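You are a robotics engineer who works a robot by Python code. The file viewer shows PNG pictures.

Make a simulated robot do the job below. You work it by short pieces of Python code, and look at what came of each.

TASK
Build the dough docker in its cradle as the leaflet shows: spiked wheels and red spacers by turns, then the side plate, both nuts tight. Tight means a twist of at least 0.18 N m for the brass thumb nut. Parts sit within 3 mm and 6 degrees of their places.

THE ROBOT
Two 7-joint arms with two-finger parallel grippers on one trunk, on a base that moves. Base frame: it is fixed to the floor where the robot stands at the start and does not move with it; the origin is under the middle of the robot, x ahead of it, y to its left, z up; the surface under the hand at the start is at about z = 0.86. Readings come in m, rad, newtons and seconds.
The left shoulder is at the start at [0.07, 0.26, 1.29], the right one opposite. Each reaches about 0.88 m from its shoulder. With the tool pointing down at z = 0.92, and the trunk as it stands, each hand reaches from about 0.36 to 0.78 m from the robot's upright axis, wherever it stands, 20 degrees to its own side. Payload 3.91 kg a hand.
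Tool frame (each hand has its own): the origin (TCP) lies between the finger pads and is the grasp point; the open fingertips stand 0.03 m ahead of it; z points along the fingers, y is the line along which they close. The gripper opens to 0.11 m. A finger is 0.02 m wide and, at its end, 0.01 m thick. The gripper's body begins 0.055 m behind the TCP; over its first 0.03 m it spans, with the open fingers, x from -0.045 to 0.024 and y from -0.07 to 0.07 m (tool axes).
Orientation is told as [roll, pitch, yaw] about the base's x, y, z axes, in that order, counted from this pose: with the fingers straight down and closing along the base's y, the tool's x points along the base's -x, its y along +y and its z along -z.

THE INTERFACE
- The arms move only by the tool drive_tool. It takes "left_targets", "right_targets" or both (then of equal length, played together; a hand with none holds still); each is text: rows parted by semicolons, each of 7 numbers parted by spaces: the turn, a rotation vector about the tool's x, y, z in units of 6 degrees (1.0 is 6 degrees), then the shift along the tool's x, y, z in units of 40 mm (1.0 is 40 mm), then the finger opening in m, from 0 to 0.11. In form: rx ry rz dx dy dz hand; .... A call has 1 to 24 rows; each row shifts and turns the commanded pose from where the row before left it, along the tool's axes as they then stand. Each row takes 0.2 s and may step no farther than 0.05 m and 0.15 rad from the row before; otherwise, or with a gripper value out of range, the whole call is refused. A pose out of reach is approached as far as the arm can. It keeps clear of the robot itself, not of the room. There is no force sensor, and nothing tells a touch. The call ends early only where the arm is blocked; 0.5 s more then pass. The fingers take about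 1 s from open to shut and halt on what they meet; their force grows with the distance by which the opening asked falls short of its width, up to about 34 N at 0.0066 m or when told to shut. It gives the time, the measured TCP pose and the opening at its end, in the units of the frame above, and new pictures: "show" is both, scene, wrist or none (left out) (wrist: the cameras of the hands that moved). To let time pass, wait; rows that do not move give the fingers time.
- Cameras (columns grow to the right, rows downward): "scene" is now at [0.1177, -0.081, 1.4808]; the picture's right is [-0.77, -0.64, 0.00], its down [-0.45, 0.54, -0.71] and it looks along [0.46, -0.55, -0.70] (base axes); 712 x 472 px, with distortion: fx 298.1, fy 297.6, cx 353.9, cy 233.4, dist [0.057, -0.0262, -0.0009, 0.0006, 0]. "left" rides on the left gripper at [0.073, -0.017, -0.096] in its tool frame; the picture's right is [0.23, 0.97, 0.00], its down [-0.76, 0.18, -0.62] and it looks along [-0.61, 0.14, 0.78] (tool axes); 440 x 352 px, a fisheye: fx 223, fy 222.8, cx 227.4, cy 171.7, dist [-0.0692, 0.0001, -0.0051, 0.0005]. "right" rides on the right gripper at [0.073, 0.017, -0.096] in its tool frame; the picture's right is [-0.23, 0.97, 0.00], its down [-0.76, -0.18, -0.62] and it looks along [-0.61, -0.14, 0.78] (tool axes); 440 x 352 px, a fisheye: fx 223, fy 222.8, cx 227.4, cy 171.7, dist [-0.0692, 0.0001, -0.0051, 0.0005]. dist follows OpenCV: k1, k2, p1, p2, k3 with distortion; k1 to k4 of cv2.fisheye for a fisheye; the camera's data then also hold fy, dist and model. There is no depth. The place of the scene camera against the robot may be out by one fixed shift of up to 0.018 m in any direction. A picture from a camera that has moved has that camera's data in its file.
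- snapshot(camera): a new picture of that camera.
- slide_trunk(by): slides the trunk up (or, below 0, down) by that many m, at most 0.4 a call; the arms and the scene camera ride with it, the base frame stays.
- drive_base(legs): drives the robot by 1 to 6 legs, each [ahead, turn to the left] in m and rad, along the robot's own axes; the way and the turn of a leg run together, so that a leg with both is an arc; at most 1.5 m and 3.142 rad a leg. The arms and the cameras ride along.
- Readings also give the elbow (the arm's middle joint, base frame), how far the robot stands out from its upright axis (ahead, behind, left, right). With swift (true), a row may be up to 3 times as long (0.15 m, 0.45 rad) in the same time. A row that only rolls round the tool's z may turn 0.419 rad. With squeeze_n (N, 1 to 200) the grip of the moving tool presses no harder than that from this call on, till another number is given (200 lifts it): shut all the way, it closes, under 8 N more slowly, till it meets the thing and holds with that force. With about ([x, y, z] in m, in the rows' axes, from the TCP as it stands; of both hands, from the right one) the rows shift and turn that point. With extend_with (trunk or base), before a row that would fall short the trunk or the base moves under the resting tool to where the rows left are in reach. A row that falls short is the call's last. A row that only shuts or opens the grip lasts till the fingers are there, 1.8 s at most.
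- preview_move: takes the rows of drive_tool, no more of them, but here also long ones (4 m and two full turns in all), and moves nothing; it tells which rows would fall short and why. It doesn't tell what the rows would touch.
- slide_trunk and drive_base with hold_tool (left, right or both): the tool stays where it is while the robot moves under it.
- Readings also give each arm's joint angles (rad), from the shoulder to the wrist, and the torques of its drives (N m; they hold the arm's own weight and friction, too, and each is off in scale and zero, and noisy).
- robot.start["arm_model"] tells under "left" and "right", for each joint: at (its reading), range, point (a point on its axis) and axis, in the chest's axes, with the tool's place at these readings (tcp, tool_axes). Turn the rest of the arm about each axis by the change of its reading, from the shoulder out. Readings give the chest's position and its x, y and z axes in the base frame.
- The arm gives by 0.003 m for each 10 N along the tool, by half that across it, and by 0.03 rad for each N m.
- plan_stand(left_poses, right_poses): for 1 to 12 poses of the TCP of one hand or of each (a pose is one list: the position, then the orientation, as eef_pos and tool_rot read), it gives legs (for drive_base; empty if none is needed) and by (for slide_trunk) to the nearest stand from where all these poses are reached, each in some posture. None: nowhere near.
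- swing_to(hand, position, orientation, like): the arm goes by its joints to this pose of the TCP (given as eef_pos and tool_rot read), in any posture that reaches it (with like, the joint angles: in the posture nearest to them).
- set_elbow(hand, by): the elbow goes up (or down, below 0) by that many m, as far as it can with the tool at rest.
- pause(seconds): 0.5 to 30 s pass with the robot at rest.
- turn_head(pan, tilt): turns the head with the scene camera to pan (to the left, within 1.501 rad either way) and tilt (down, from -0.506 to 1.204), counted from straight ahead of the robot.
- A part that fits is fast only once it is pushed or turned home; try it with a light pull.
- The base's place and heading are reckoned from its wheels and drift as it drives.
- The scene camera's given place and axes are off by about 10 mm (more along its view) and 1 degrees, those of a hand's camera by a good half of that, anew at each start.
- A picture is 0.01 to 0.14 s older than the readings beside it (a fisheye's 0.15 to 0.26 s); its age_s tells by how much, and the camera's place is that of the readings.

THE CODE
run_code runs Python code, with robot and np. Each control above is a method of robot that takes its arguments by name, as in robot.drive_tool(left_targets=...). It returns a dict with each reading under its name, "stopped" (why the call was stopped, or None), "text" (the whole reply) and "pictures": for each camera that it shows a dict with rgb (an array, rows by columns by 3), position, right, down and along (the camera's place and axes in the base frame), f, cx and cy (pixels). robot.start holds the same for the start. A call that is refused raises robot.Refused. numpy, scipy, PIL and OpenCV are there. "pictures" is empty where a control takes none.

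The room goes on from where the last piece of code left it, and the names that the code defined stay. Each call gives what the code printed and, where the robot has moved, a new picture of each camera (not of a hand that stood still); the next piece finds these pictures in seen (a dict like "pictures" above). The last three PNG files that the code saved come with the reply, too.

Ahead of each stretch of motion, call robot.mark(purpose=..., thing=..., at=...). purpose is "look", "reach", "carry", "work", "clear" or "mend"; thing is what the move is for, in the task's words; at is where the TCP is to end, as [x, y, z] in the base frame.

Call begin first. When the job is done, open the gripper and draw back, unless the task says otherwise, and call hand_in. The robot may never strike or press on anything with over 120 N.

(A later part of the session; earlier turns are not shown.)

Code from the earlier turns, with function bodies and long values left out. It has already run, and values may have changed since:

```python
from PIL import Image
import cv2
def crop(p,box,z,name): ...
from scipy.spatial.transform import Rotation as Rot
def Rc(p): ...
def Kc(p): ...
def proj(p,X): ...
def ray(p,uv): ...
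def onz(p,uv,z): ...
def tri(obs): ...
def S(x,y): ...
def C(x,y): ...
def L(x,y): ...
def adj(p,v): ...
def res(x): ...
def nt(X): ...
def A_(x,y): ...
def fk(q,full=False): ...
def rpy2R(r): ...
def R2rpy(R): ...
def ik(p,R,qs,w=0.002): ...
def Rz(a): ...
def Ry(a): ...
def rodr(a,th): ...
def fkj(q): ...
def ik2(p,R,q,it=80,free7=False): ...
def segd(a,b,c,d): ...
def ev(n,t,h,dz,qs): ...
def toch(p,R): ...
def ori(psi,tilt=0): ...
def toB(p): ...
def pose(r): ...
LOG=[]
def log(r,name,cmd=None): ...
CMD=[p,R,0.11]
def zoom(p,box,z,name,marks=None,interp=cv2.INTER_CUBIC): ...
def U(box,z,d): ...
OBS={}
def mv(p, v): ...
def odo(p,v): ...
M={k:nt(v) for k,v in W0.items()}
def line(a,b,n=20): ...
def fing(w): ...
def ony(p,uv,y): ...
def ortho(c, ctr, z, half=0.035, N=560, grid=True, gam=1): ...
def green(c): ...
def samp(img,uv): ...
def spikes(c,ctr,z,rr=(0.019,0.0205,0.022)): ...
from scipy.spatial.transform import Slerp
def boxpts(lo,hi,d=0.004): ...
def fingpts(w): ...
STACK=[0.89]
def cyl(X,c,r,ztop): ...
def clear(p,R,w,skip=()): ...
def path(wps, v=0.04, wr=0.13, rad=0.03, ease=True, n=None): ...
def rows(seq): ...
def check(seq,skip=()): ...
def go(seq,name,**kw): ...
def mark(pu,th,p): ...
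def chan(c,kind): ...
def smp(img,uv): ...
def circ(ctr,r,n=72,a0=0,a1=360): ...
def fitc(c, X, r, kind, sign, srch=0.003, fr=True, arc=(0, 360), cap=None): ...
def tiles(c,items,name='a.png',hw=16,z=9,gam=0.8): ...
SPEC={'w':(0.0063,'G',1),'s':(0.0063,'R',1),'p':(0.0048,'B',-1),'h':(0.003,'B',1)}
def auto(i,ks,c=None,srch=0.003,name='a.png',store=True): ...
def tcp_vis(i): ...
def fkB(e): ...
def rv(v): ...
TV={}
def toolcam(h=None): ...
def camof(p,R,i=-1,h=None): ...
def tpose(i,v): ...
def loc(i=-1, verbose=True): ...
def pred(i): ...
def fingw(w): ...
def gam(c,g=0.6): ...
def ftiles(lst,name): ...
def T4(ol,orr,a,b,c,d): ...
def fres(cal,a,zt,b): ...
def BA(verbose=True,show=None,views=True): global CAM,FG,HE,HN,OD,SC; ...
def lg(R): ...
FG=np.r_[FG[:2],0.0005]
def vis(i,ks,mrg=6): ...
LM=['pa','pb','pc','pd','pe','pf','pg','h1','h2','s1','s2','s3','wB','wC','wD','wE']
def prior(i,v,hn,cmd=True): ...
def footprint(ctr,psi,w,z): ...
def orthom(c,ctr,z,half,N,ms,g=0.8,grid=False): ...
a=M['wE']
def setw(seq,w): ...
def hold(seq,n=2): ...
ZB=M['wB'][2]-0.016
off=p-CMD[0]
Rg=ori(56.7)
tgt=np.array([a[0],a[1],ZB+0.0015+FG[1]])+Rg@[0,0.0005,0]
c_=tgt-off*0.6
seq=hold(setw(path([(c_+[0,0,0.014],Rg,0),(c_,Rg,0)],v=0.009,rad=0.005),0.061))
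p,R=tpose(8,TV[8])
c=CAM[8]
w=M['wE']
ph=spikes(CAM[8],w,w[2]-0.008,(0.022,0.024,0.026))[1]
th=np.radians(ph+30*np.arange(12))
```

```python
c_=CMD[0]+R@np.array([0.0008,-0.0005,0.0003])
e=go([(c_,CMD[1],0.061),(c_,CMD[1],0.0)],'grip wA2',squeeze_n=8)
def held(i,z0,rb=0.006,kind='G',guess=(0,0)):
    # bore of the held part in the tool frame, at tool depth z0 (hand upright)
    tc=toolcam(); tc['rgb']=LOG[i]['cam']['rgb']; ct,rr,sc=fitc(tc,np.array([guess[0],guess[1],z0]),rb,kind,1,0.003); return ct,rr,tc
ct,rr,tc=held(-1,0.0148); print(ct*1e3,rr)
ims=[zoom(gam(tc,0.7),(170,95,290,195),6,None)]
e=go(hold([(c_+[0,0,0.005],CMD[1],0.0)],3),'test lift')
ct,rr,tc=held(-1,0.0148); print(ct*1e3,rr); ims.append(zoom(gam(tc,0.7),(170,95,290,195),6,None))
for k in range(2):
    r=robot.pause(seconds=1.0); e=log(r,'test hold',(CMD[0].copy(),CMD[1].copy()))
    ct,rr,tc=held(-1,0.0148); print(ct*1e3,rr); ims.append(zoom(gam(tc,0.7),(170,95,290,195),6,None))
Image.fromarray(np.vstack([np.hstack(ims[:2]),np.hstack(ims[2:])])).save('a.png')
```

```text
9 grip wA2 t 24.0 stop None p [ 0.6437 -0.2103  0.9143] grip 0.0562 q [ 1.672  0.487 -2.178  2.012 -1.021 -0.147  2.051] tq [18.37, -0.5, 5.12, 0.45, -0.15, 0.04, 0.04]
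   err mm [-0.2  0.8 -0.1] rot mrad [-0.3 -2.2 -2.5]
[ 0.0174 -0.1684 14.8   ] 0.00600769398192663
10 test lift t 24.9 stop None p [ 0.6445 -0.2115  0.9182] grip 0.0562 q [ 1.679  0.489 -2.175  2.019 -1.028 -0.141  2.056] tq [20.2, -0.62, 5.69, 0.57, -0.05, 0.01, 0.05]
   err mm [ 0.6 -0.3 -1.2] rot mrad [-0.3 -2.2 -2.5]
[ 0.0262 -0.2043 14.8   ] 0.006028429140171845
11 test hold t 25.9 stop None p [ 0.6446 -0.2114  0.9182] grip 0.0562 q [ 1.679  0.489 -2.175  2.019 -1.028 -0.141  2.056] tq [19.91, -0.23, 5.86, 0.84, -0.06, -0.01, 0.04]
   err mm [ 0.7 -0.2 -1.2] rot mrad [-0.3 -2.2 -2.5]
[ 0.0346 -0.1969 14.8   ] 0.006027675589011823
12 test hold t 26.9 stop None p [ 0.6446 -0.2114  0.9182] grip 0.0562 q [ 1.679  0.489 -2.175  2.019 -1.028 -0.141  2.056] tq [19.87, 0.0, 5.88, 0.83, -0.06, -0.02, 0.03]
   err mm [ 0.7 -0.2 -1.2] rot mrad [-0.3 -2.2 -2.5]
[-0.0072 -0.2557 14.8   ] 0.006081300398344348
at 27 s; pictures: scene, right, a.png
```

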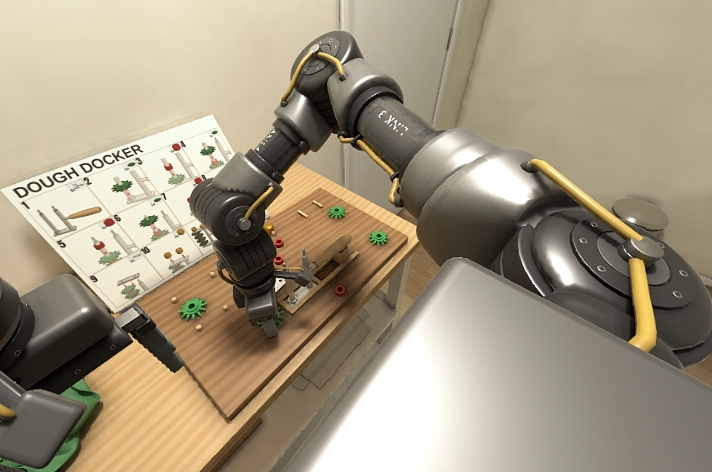

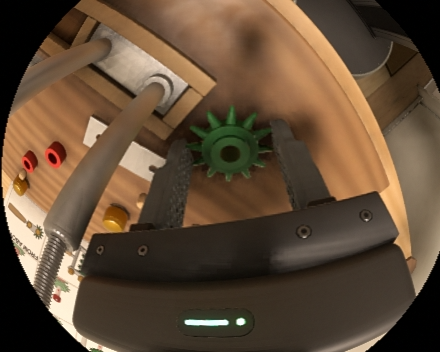

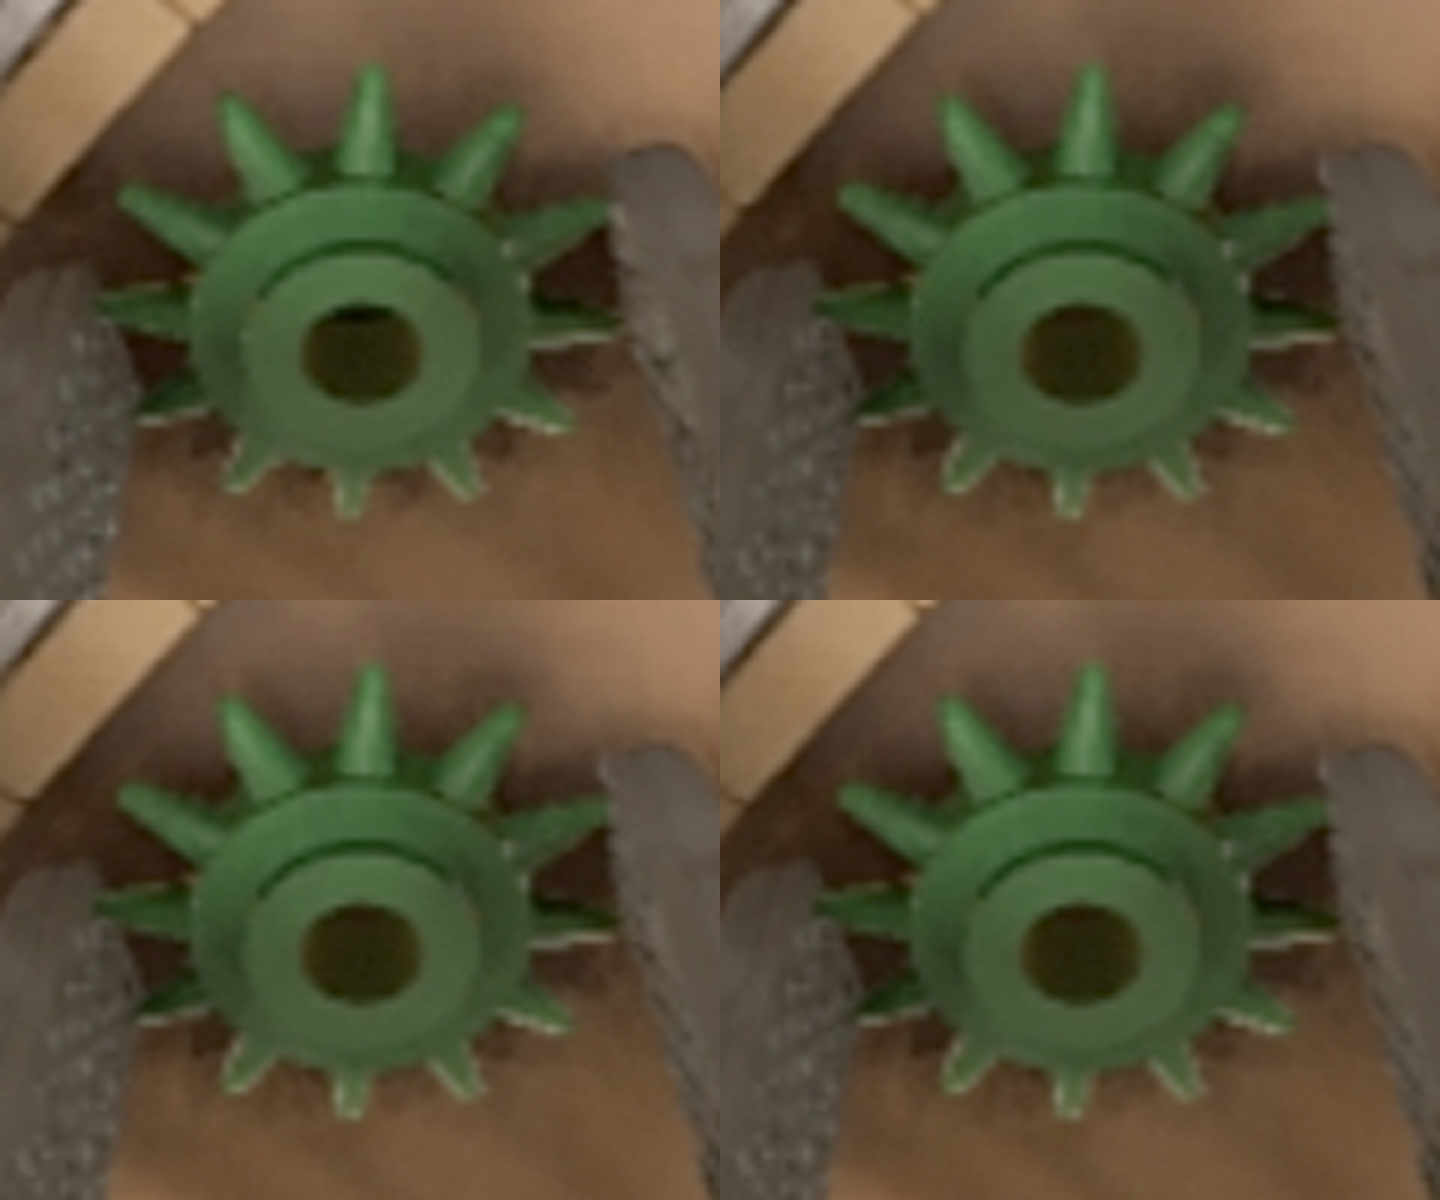

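```python
HELD=np.array([0.0,-0.0002,0.0148]); ax=M['axtop']; Rp=ori(75)
def over(ax,R,H,z): d=R@H; return np.array([ax[0]-d[0],ax[1]-d[1],z])
mark("carry","first spiked wheel",(ax[0],ax[1],0.966))
seq=hold(path([(CMD[0]+[0,0,0.06],ori(57),0),((ax[0],ax[1]+0.052,1.062),ori(66),0),(over(ax,Rp,HELD,1.062),Rp,0),(over(ax,Rp,HELD,1.034),Rp,0)],v=0.02,rad=0.025))
print(np.array([a for a,_,_ in seq]).round(4)); check(seq)
```

```text
[[ 0.6439 -0.2112  0.9299]
 [ 0.6439 -0.2112  0.9489]
 [ 0.6439 -0.2113  0.968 ]
 [ 0.644  -0.2121  0.987 ]
 [ 0.6441 -0.2135  1.006 ]
 [ 0.6442 -0.2152  1.025 ]
 [ 0.6444 -0.2173  1.0435]
 [ 0.6445 -0.2247  1.0562]
 [ 0.6445 -0.2387  1.0617]
 [ 0.6444 -0.2585  1.0607]
 [ 0.6444 -0.2694  1.0531]
 [ 0.6444 -0.2704  1.0407]
 [ 0.6444 -0.2704  1.034 ]
 [ 0.6444 -0.2704  1.034 ]
 [ 0.6444 -0.2704  1.034 ]]
15 rows; nearest mm: [('fing-axle', -3), ('body-axle', 17), ('fing-stack', 18), ('cam-axle', 30)]
at 27 s; pictures: none, as the robot has not moved
```

```python
_check=check
def check(seq,skip=()):
    g=LOG[-1]['r']['right_grip_width']; return _check([(a,b,w if w>0 else g) for a,b,w in seq],skip)
assert check(seq)>0.008
e=go(seq,'wA on stud')
ct,rr,tc=held(-1,0.0148); print(ct*1e3,rr)
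c=pred(-1); zoom(c,(60,0,400,230),4,'b.png',[proj(c,list(M.values()))])
zoom(gam(c,0.7),(195,115,265,185),14,'c.png',[proj(c,circ(M['axtop'],0.0018,16))])
```

```text
15 rows; nearest mm: [('fing-stack', 12), ('body-axle', 17), ('fing-axle', 22), ('cam-axle', 30)]
13 wA on stud t 30.0 stop None p [ 0.6431 -0.2706  1.0331] grip 0.0562 q [ 1.97   0.679 -2.15   2.164 -1.14   0.084  1.688] tq [17.44, -2.32, 5.87, -0.9, 0.03, -0.07, 0.0]
   err mm [-1.2 -0.1 -0.9] rot mrad [-3.3  3.  -1.9]
[ 0.0117 -0.206  14.8   ] 0.006034032433039264
at 30 s; pictures: scene, right, b.png, c.png
```

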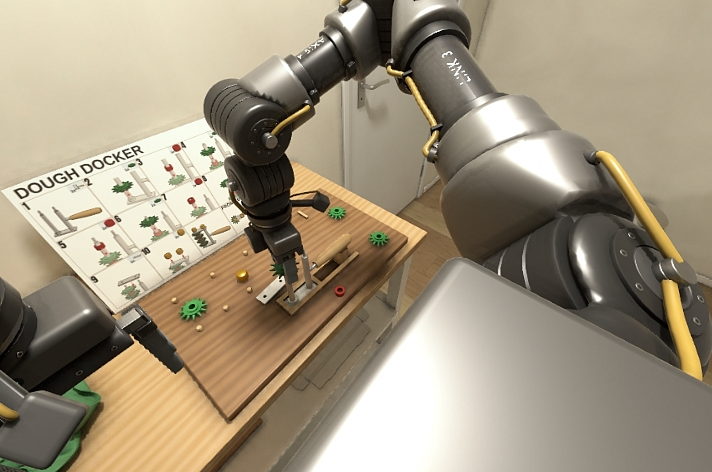

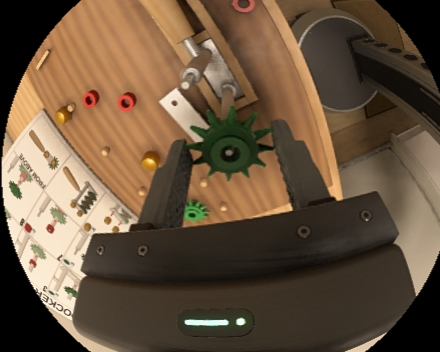

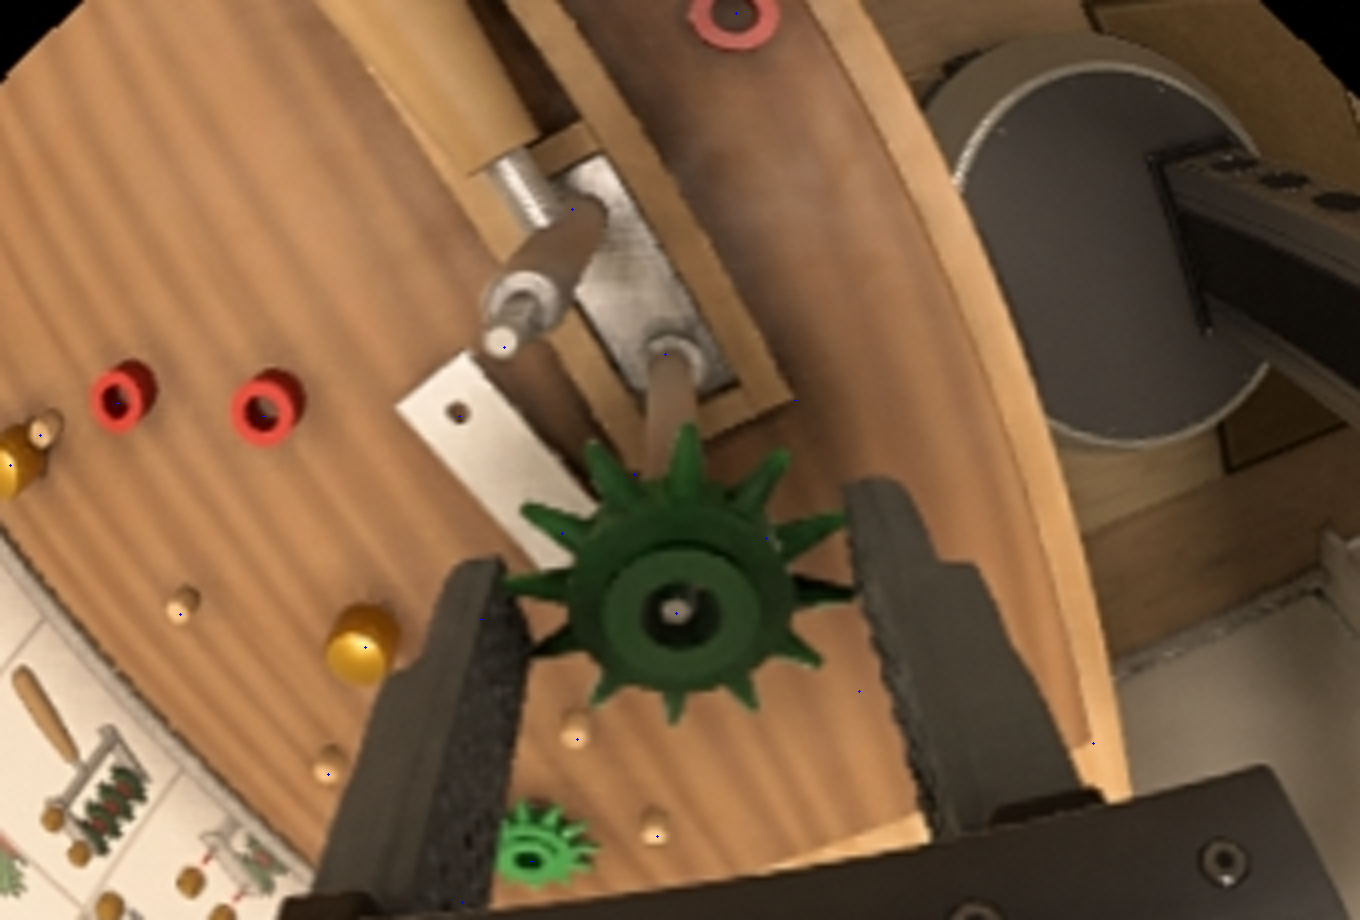

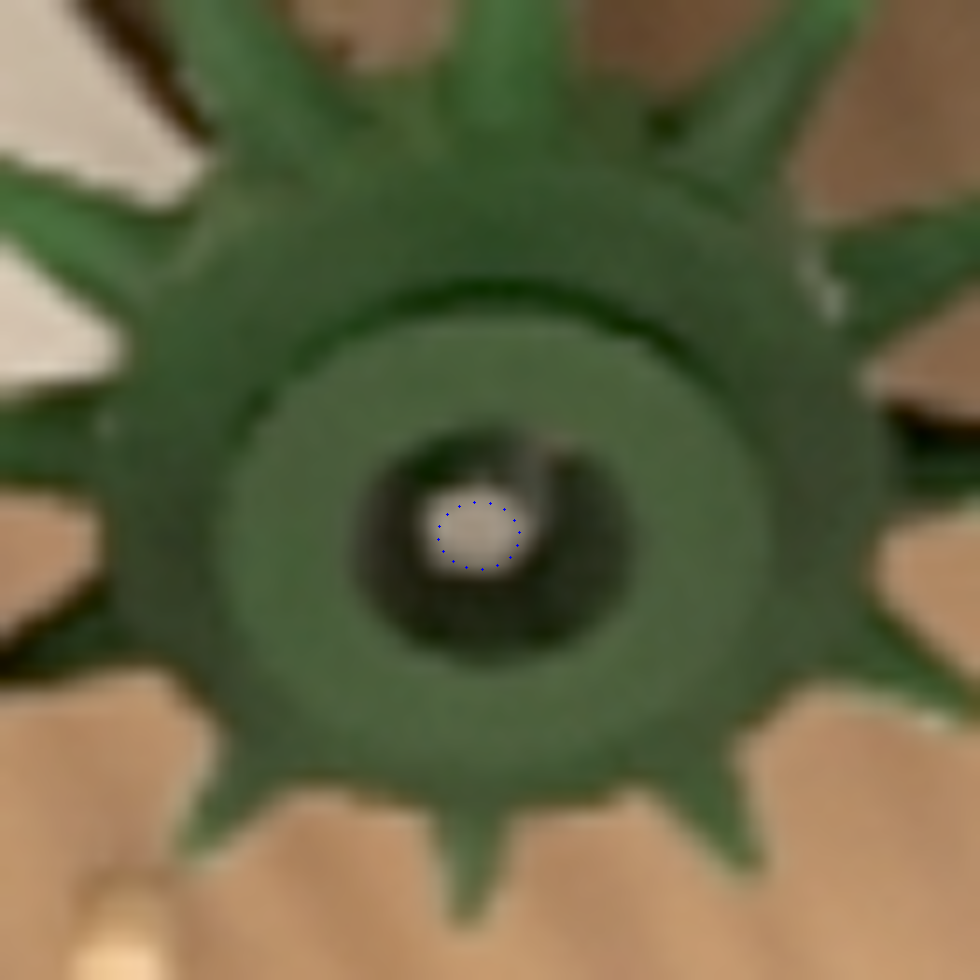

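```python
def auto(i,ks,c=None,srch=0.003,name='a.png',store=True,minsc=0.3,quiet=False):
    i=i%len(LOG); c=c or pred(i); it=[]; txt=''
    for k in ks:
        r,kind,sg=SPEC.get(k) or SPEC[k[0]]; ct,rr,sc=fitc(c,M[k],r,kind,sg,srch)
        ok=sc>minsc and abs(rr-r)<0.0011
        txt+='%s%s %s r%.1f q%.2f | '%(k,'' if ok else '(NO)',((ct-M[k])*1e3).round(1)[:2],rr*1e3,sc); it.append((k,ct,[circ(ct,rr,16),ct]))
        if store and ok: OBS.setdefault(i,{})[k]=proj(c,ct)[0]
    if not quiet: print(txt)
    if name: tiles(c,it,name)
SPEC.update({'axtop':(0.0021,'lum',-1),'posttop':(0.0021,'lum',-1),'w':(0.006,'G',1),'s':(0.0058,'R',1)})
auto(13,['axtop','posttop','s2','s3','h2','pf','pb','pc','pg','wB'],None,0.002)
BA(show=['axtop','posttop','h2'],views=1)
p,R=tpose(13,TV[13]); print('stud in tool',R.T@(M['axtop']-p)*1e3)
```

```text
axtop [ 0.  -0.3] r2.5 q0.95 | posttop [ 0.  -0.9] r2.2 q0.65 | s2 [ 0.4 -1. ] r5.4 q0.70 | s3 [ 0.  -0.9] r5.7 q0.68 | h2 [-0.3 -0.9] r3.0 q0.87 | pf [ 0.5 -1.3] r4.7 q0.59 | pb [ 0.7 -0.9] r4.7 q0.52 | pc [ 0.8 -0.8] r4.7 q0.58 | pg [ 0.7 -0.6] r5.4 q0.93 | wB [ 1.  -1.2] r5.1 q0.77 | 
cost 81.3 hand [ 0.0762  0.0151 -0.0977] [-0.0123  0.0065  0.0011] sd [0.0004 0.0003 0.0009 0.0014 0.0018 0.0016] finger [0.0098 0.0296 0.0007] [0.0001 0.0007 0.0002]
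13 [ 0.5  0.8 -0.   1.8 -0.3  1. ] [-0.8  0.6 -0.9 -1.5  2.7 -1. ]
axtop [ 0.6444 -0.2705  1.0171] [0.4 0.4 1. ]
h2 [ 0.7062 -0.2866  0.8894] [0.6 0.5 1.4]
posttop [ 0.6442 -0.3201  1.0171] [0.4 0.4 1.1]
S1 {'s3': [-0.1, 0.8]}
S0 {'wA': [-0.3, 0.8], 'c1': [-0.3, 1.0]}
stud in tool [ 0.4289 -1.0095 16.0003]
at 30 s; pictures: a.png
```

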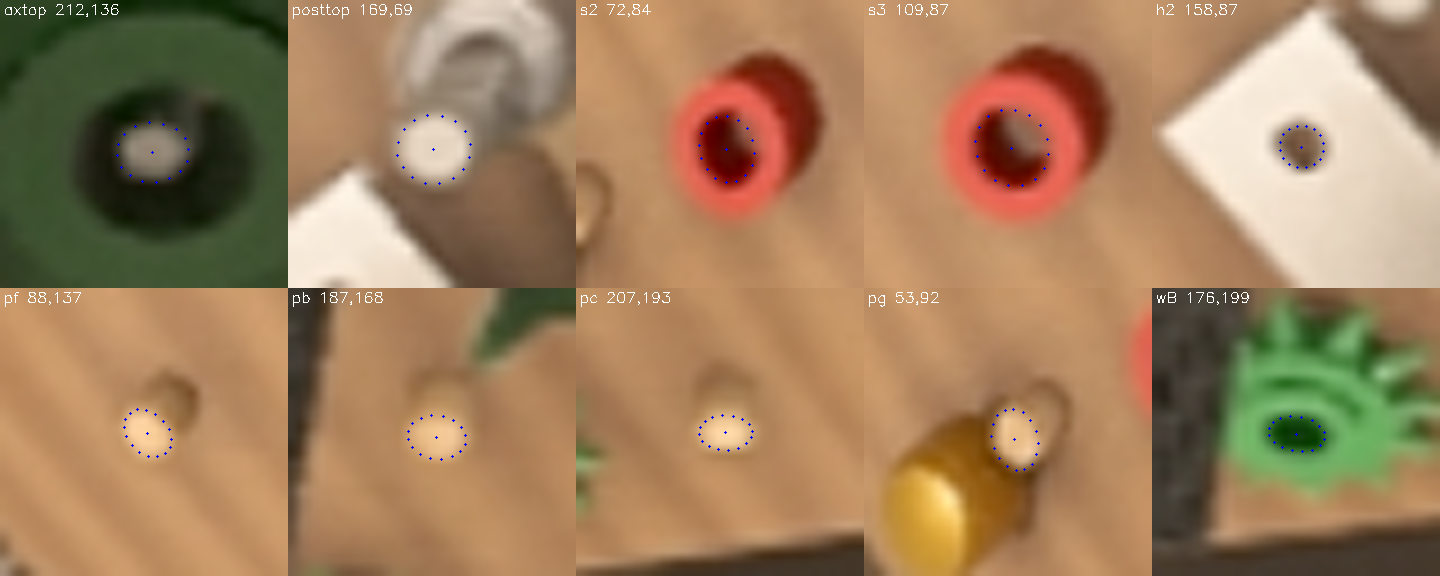

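```python
d=(M['axtop']-p)-R@HELD; d[2]=0; c0=CMD[0]+d; print(d)
seq=hold(path([(c0-[0,0,0.002],Rp,0),(np.r_[c0[:2],1.016],Rp,0)],v=0.007,rad=0.001,ease=False),0)
seq+=[(np.r_[c0[:2],z],Rp,0) for z in (1.004,0.990,0.977,0.969,0.9665,0.9665)]
check(seq); e=go(seq,'wA down')
ct,rr,tc=held(-1,0.0148); 
c=pred(-1); zoom(gam(c,0.8),(120,40,340,230),6,'b.png')
```

```text
[ 0.0007 -0.0006  0.    ]
9 rows; nearest mm: [('body-axle', 4), ('body-post', 21), ('fing-axle', 21), ('fing-handle', 27)]
14 wA down t 31.9 stop None p [ 0.6464 -0.2708  0.9638] grip 0.0562 q [ 1.78   0.672 -2.147  2.084 -1.108 -0.065  1.623] tq [19.02, -1.26, 6.12, -0.15, 0.08, -0.25, 0.03]
   err mm [ 1.4  0.3 -2.7] rot mrad [-3.3  3.  -1.9]
at 32 s; pictures: scene, right, b.png
```

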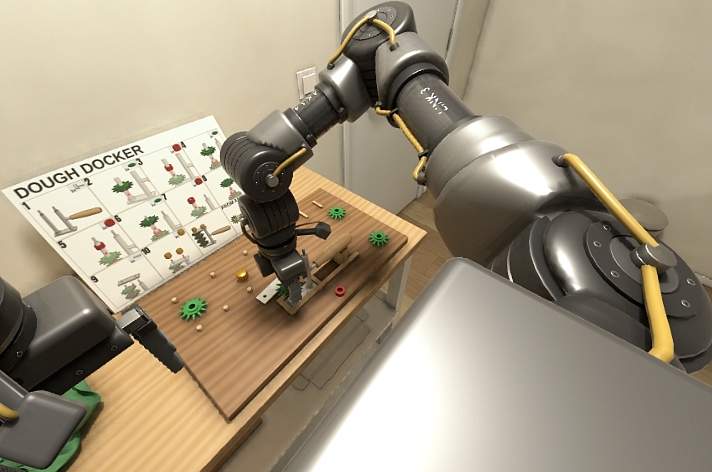

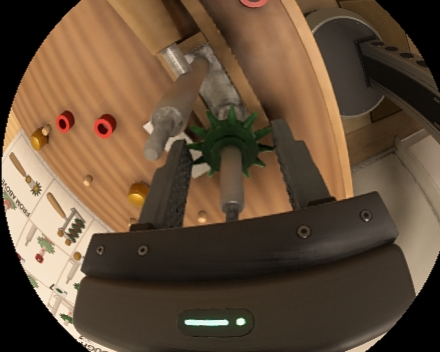

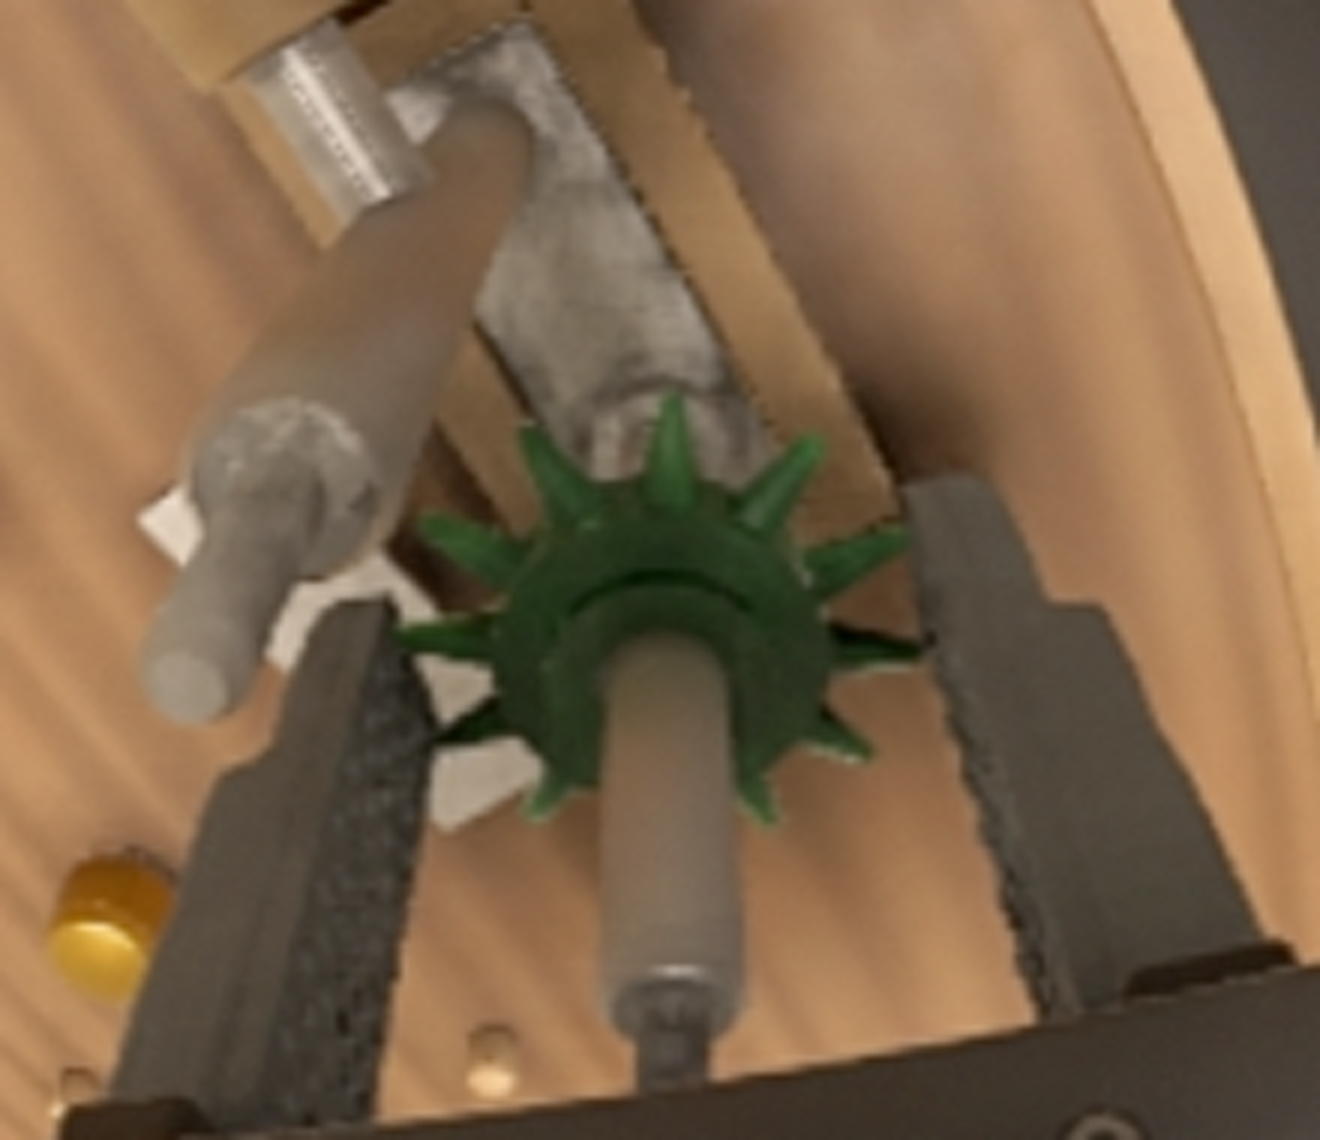

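```python
def release(w,name,thing):
    mark("clear",thing,CMD[0]); return [(CMD[0].copy(),CMD[1],w)]
def stepw(seq,w0,w1,cond): 
    out=[];on=False
    for a,b,_ in seq:
        on=on or cond(a); out.append((a,b,w1 if on else w0))
    return out
mark("clear","first spiked wheel",CMD[0])
e=go([(CMD[0].copy(),CMD[1],0.068)],'release wA')
zoom(gam(e['cam'],0.8),(120,40,340,230),4,'a.png')
STACK[0]=0.908; a=M['s3']; ZG=0.9165
seq=path([((CMD[0][0],CMD[0][1],1.068),Rp,0),((a[0]-0.01,a[1]+0.005,1.068),ori(80),0),((a[0],a[1],0.96),ori(85),0),((a[0],a[1],ZG),ori(85),0)],v=0.036,rad=0.028)
seq=hold(stepw(seq,0.068,0.038,lambda p:p[0]>0.70))
print(np.array([a for a,_,_ in seq]).round(4)); check(seq)
```

```text
15 release wA t 32.5 stop None p [ 0.6468 -0.2709  0.9636] grip 0.068 q [ 1.78   0.672 -2.147  2.084 -1.107 -0.065  1.621] tq [18.42, -1.64, 5.93, 0.5, -0.08, -0.06, 0.08]
   err mm [ 1.7  0.1 -2.9] rot mrad [-2.8  4.9 -1.9]
[[ 0.645  -0.2711  0.9853]
 [ 0.645  -0.2711  1.0194]
 [ 0.6465 -0.2717  1.0519]
 [ 0.6634 -0.2796  1.0674]
 [ 0.6938 -0.2936  1.068 ]
 [ 0.7246 -0.3079  1.0678]
 [ 0.7449 -0.3173  1.0548]
 [ 0.7503 -0.3199  1.0236]
 [ 0.7534 -0.3215  0.9897]
 [ 0.7559 -0.3227  0.9543]
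 [ 0.7562 -0.3229  0.9284]
 [ 0.7562 -0.3229  0.9165]
 [ 0.7562 -0.3229  0.9165]
 [ 0.7562 -0.3229  0.9165]]
14 rows; nearest mm: [('body-axle', 14), ('fing-axle', 21), ('body-post', 25), ('fing-handle', 30)]
at 33 s; pictures: scene, right, a.png
```

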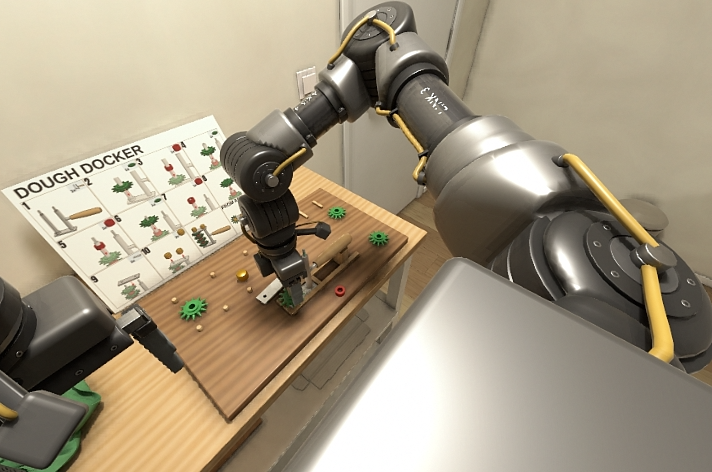

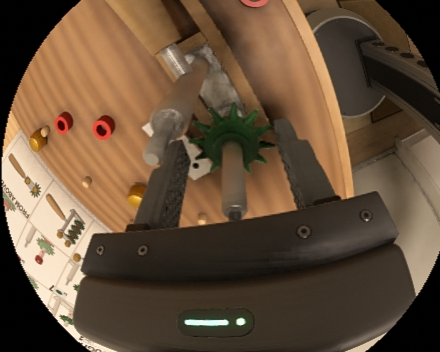

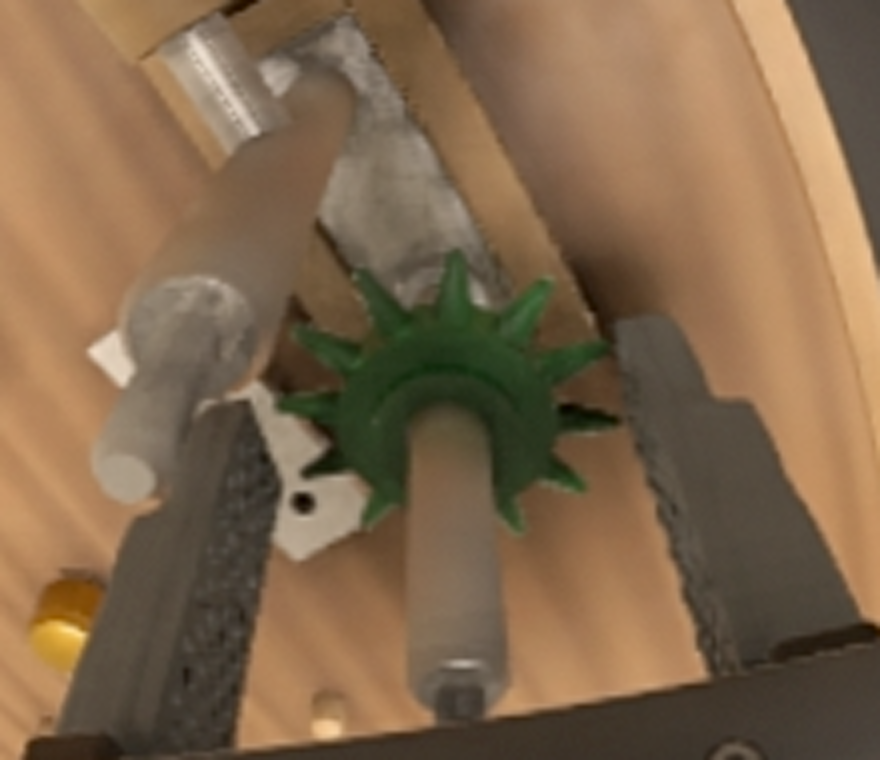

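```python
seq=path([((CMD[0][0],CMD[0][1],1.068),Rp,0),((a[0]-0.01,a[1]+0.005,1.068),ori(80),0),((a[0],a[1],0.96),ori(85),0),((a[0],a[1],0.924),ori(85),0)],v=0.036,rad=0.028)
seq=stepw(seq,0.068,0.038,lambda p:p[0]>0.70); seq+=[(np.r_[a[:2],0.9195],ori(85),0.038)]*2
check(seq); mark("reach","first red spacer",(a[0],a[1],ZG))
e=go(seq,'at s3')
print(vis(-1,LM)); c=pred(-1); zoom(c,(40,0,420,250),4,'b.png',[proj(c,list(M.values()))])
zoom(e['scene'],(250,230,350,330),8,'c.png')
```

```text
14 rows; nearest mm: [('body-axle', 14), ('fing-axle', 20), ('body-post', 25), ('fing-handle', 30)]
16 at s3 t 35.7 stop None p [ 0.7591 -0.3243  0.9183] grip 0.0379 q [ 1.689  0.606 -2.218  1.536 -0.997  0.12   1.026] tq [21.61, -1.13, 5.96, -1.18, -0.17, 0.06, 0.03]
   err mm [ 2.9 -1.5 -1.2] rot mrad [-0.6  5.1  3.5]
['pf', 'pg', 'h2', 's2', 's3']
at 36 s; pictures: scene, right, b.png, c.png
```

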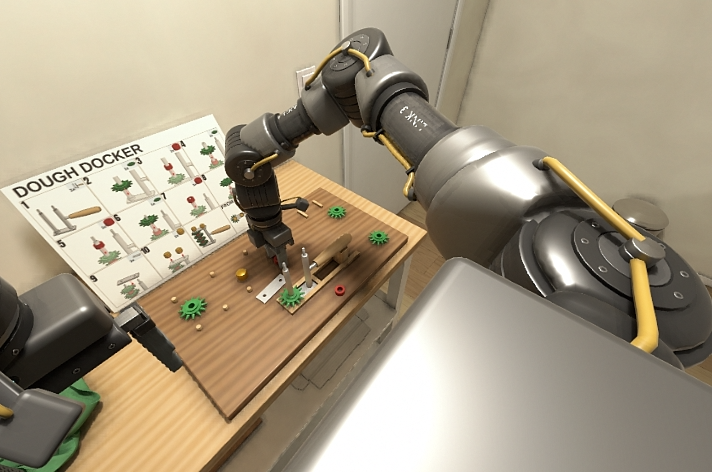

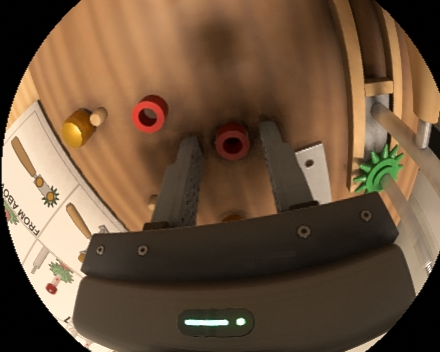

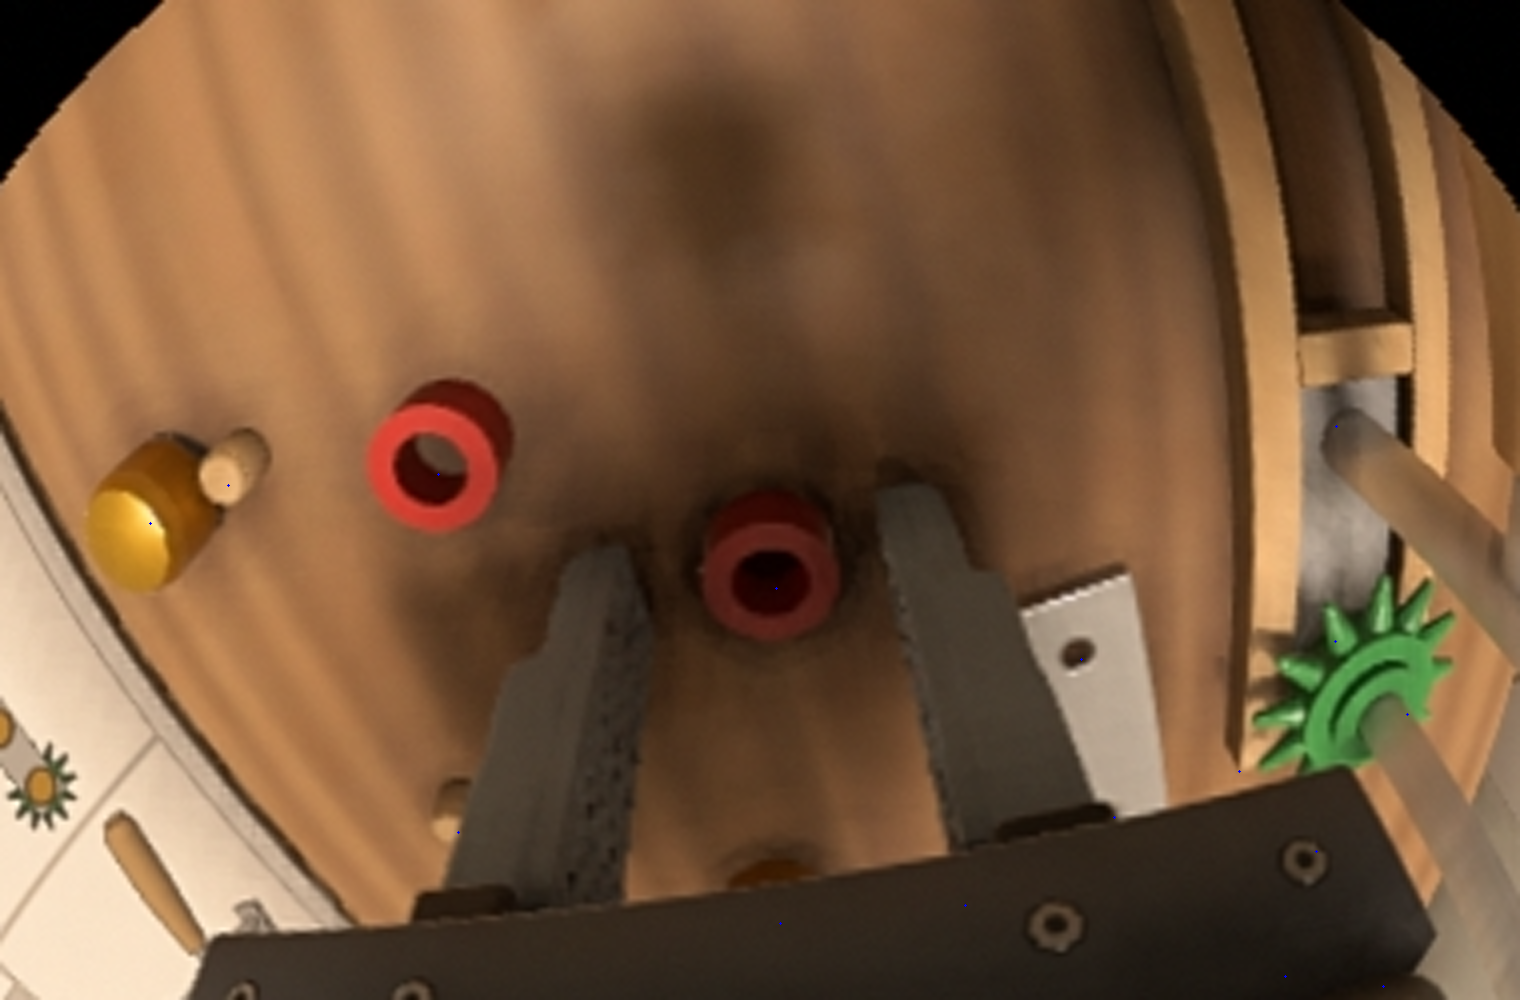

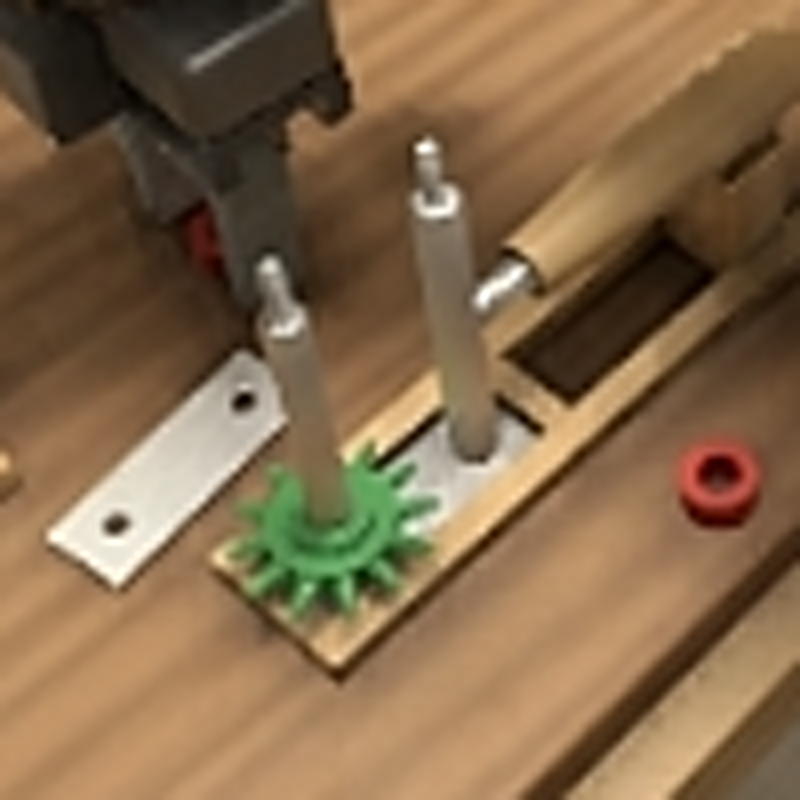

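```python
auto(-1,['s3','s2','pg','h2'],None,0.003)
BA(show=['s3','s2','axtop'],views=1)
i=len(LOG)-1; p,R=tpose(i,TV[i]); print('in tool',R.T@(M['s3']-p)*1e3)
ct,rr,_=fitc(CAM[i],M['s2'],0.0105,'R',-1,0.001); print(ct,rr)
zoom(gam(CAM[i],0.9),(20,120,80,230),10,'b.png')
```

```text
s3 [ 0.7 -1.1] r6.1 q0.66 | s2 [ 0.8 -1.2] r6.1 q0.69 | pg [ 1.4 -1.7] r5.1 q0.81 | h2 [ 0.7 -1.6] r3.0 q0.88 | 
cost 86.8 hand [ 0.0761  0.0152 -0.0977] [-0.0121  0.0056  0.0014] sd [0.0004 0.0003 0.0009 0.0014 0.0017 0.0016] finger [0.0098 0.0297 0.0007] [0.0001 0.0007 0.0002]
16 [-1.   1.8 -0.1  0.  -0.7 -0.2] [ 2.   0.4 -1.3 -0.6  4.4  3.3]
axtop [ 0.6444 -0.2706  1.017 ] [0.4 0.4 1. ]
s2 [ 0.7996 -0.3606  0.8956] [0.6 0.6 1.1]
s3 [ 0.7563 -0.3231  0.8957] [0.5 0.5 1.1]
S1 {'s3': [-0.1, 0.8]}
S0 {'wA': [-0.3, 0.8], 'c1': [-0.3, 1.0]}
in tool [ 0.7294  1.7151 22.5603]
[ 0.7996 -0.3605  0.8956] 0.011128367820649306
at 36 s; pictures: a.png, b.png
```

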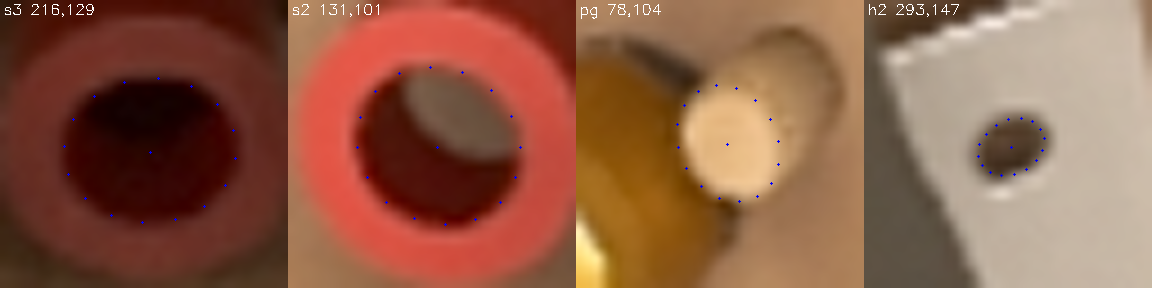

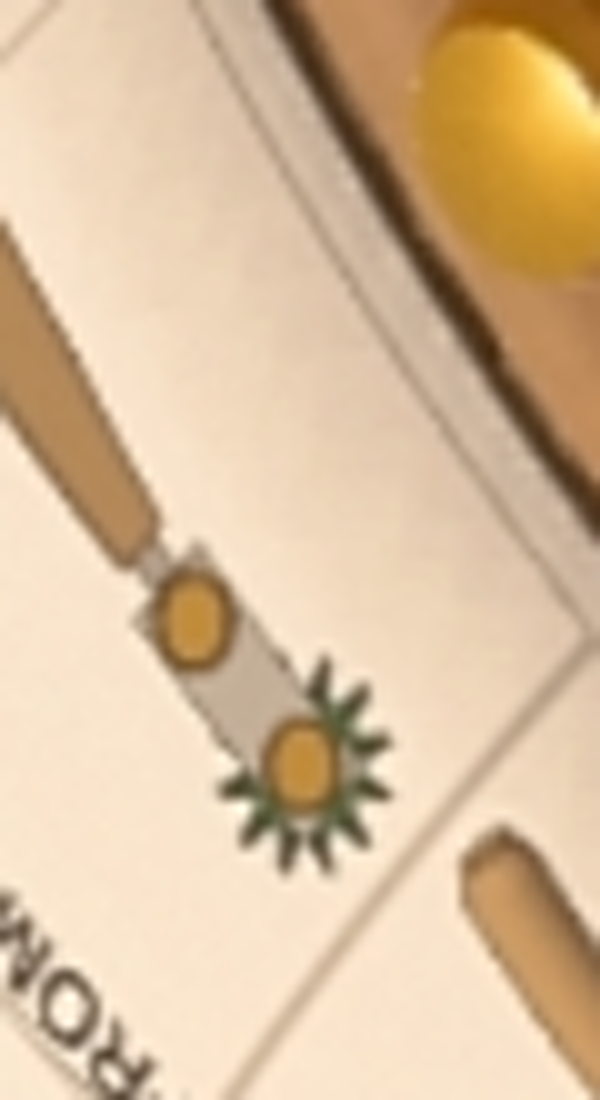

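```python
def settle_grip(X,ztool,name,w,xoff=0,**kw):
    i=len(LOG)-1; p,R=tpose(i,TV[i]); t=R.T@(X-p); d=np.array([t[0]-xoff,t[1],t[2]-ztool]); print('shift',d*1e3)
    c_=CMD[0]+R@d
    return go([(c_,CMD[1],w),(c_,CMD[1],0.0),(c_,CMD[1],0.0)],name,**kw)
e=settle_grip(M['s3'],0.0206,'grip s3',0.038)
auto(-1,['s2','pg','h2'],None,0.003,None); p,R=loc()
z0=(R.T@(M['s3']-p))[2]; ct,rr,tc=held(-1,z0,0.006,'R'); HELD=ct; print(HELD*1e3,rr)
zoom(gam(tc,0.7),(185,105,280,185),12,'a.png',[proj(tc,circ(ct,rr,24)),proj(tc,fingw(LOG[-1]['r']['right_grip_width']+0.0022)) if False else proj(tc,circ(ct,0.011,36))])
```

```text
shift [0.7294 1.7151 1.9603]
17 grip s3 t 37.4 stop None p [ 0.7563 -0.3242  0.9173] grip 0.0214 q [ 1.686  0.611 -2.217  1.543 -0.995  0.113  1.028] tq [22.33, -0.3, 5.92, -0.9, -0.09, -0.01, 0.05]
   err mm [ 1.9 -0.7 -0.2] rot mrad [-0.4  7.1  3.5]
s2 [ 0.8 -0.3] r6.1 q0.70 | pg [ 1.2 -0.5] r5.1 q0.81 | h2 [0.  0.1] r3.1 q0.87 | 
loc 17 [ 0.7556 -0.3232  0.9162] vs cmd [ 1.2  0.3 -1.3 -0.2  6.8  3.4] {'s2': [0.0, 0.0], 'pg': [0.2, -0.0], 'h2': [-0.1, 0.0]}
[-0.4731 -0.1093 20.5341] 0.006019841639914678
at 37 s; pictures: scene, right, a.png
```

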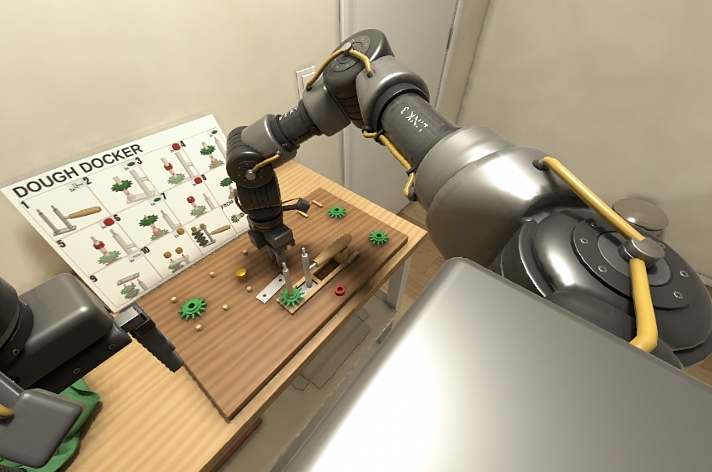

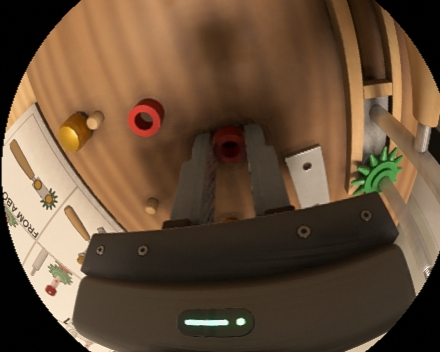

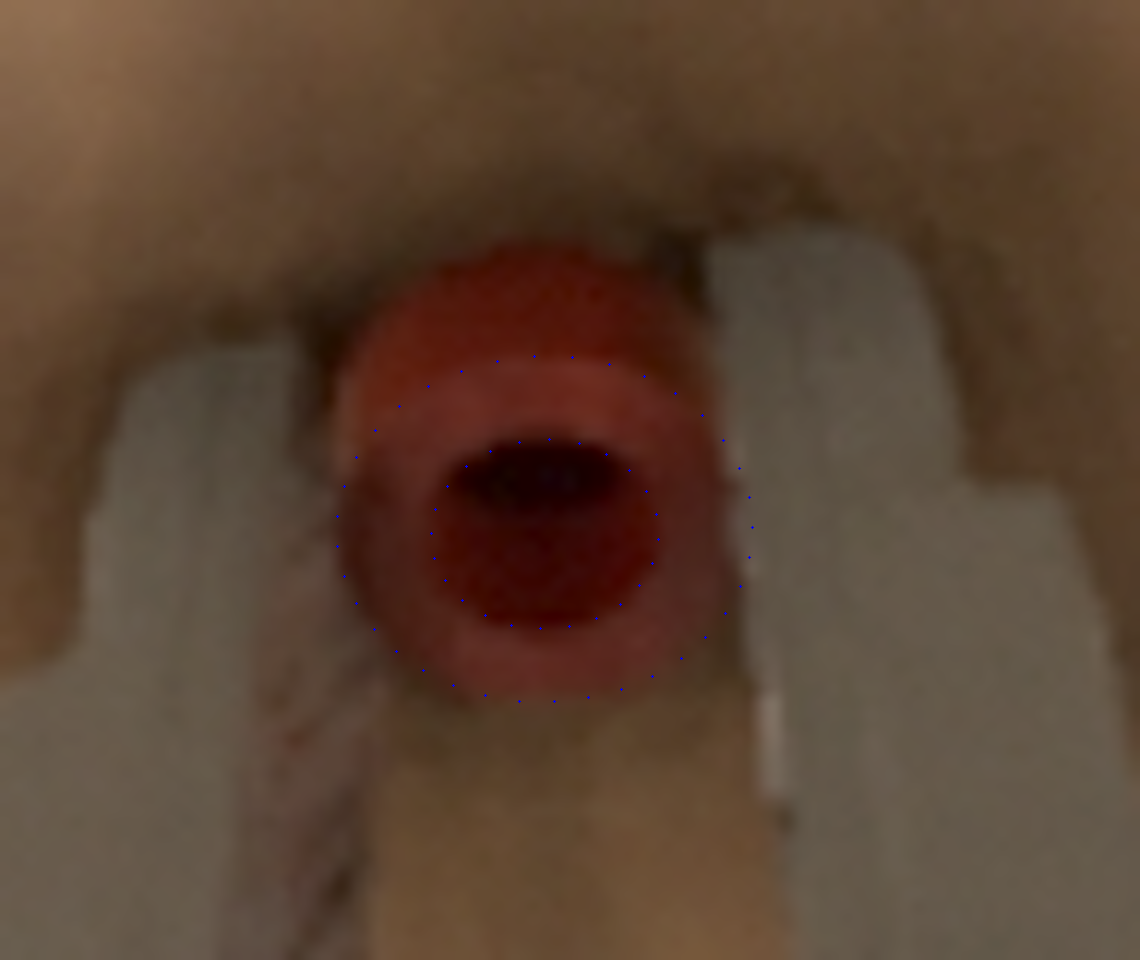

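```python
OFF=np.array([0.0007,0.0003,-0.001])
def to_stud(Rp,thing,zfin,v=0.028,up=0.07):
    ax=M['axtop']; T=over(ax,Rp,HELD,ax[2]+HELD[2]+0.001)-OFF; top=np.r_[T[:2],1.066]
    dv=top-CMD[0]; dv[2]=0
    R1=Slerp([0,1],Rot.from_matrix([CMD[1],Rp]))([0.08,0.45]).as_matrix()
    seq=path([(CMD[0]+[0,0,up],R1[0],0),(np.r_[(CMD[0]+dv*0.25)[:2],1.066],R1[1],0),(top,Rp,0),(T+[0,0,0.008],Rp,0)],v=v,rad=0.022)
    seq=hold(seq+[(T,Rp,0)],1)
    # held part against the studs, before it is over the axle
    print([(round(np.hypot(*(a[:2]-T[:2]))*1e3),round((a[2]-0.0325-ax[2])*1e3)) for a,_,_ in seq])
    return seq
def on_stud(ks,show=True):
    i=len(LOG)-1; auto(i,['axtop','posttop']+ks,None,0.0025,'a.png' if show else None); p,R=loc(i)
    t=R.T@(M['axtop']-p); print('stud in tool',t*1e3,'bore',HELD*1e3)
    d=(M['axtop']-p)-R@HELD; d[2]=0; return d,p,R
Rp=ori(80); seq=to_stud(Rp,'first red spacer',0.967); assert check(seq)>0.008
mark("carry","first red spacer",(ax[0],ax[1],0.967))
e=go(seq,'s3 on stud')
ct,rr,tc=held(-1,HELD[2],0.006,'R'); print(ct*1e3,rr)
d,p,R=on_stud(['s2','h2','pf','pb','pc'])
```

```text
[(123, -117), (123, -90), (121, -63), (113, -37), (103, -12), (90, 10), (67, 17), (40, 17), (11, 16), (0, 7), (0, -2), (0, -10), (0, -10)]
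13 rows; nearest mm: [('fing-axle', 7), ('fing-post', 32), ('body-post', 37), ('body-handle', 41)]
Traceback (most recent call last):
  File "code51", line 16, in <module>
    Rp=ori(80); seq=to_stud(Rp,'first red spacer',0.967); assert check(seq)>0.008
                                                                 ^^^^^^^^^^^^^^^^
AssertionError
at 37 s; pictures: none, as the robot has not moved
```

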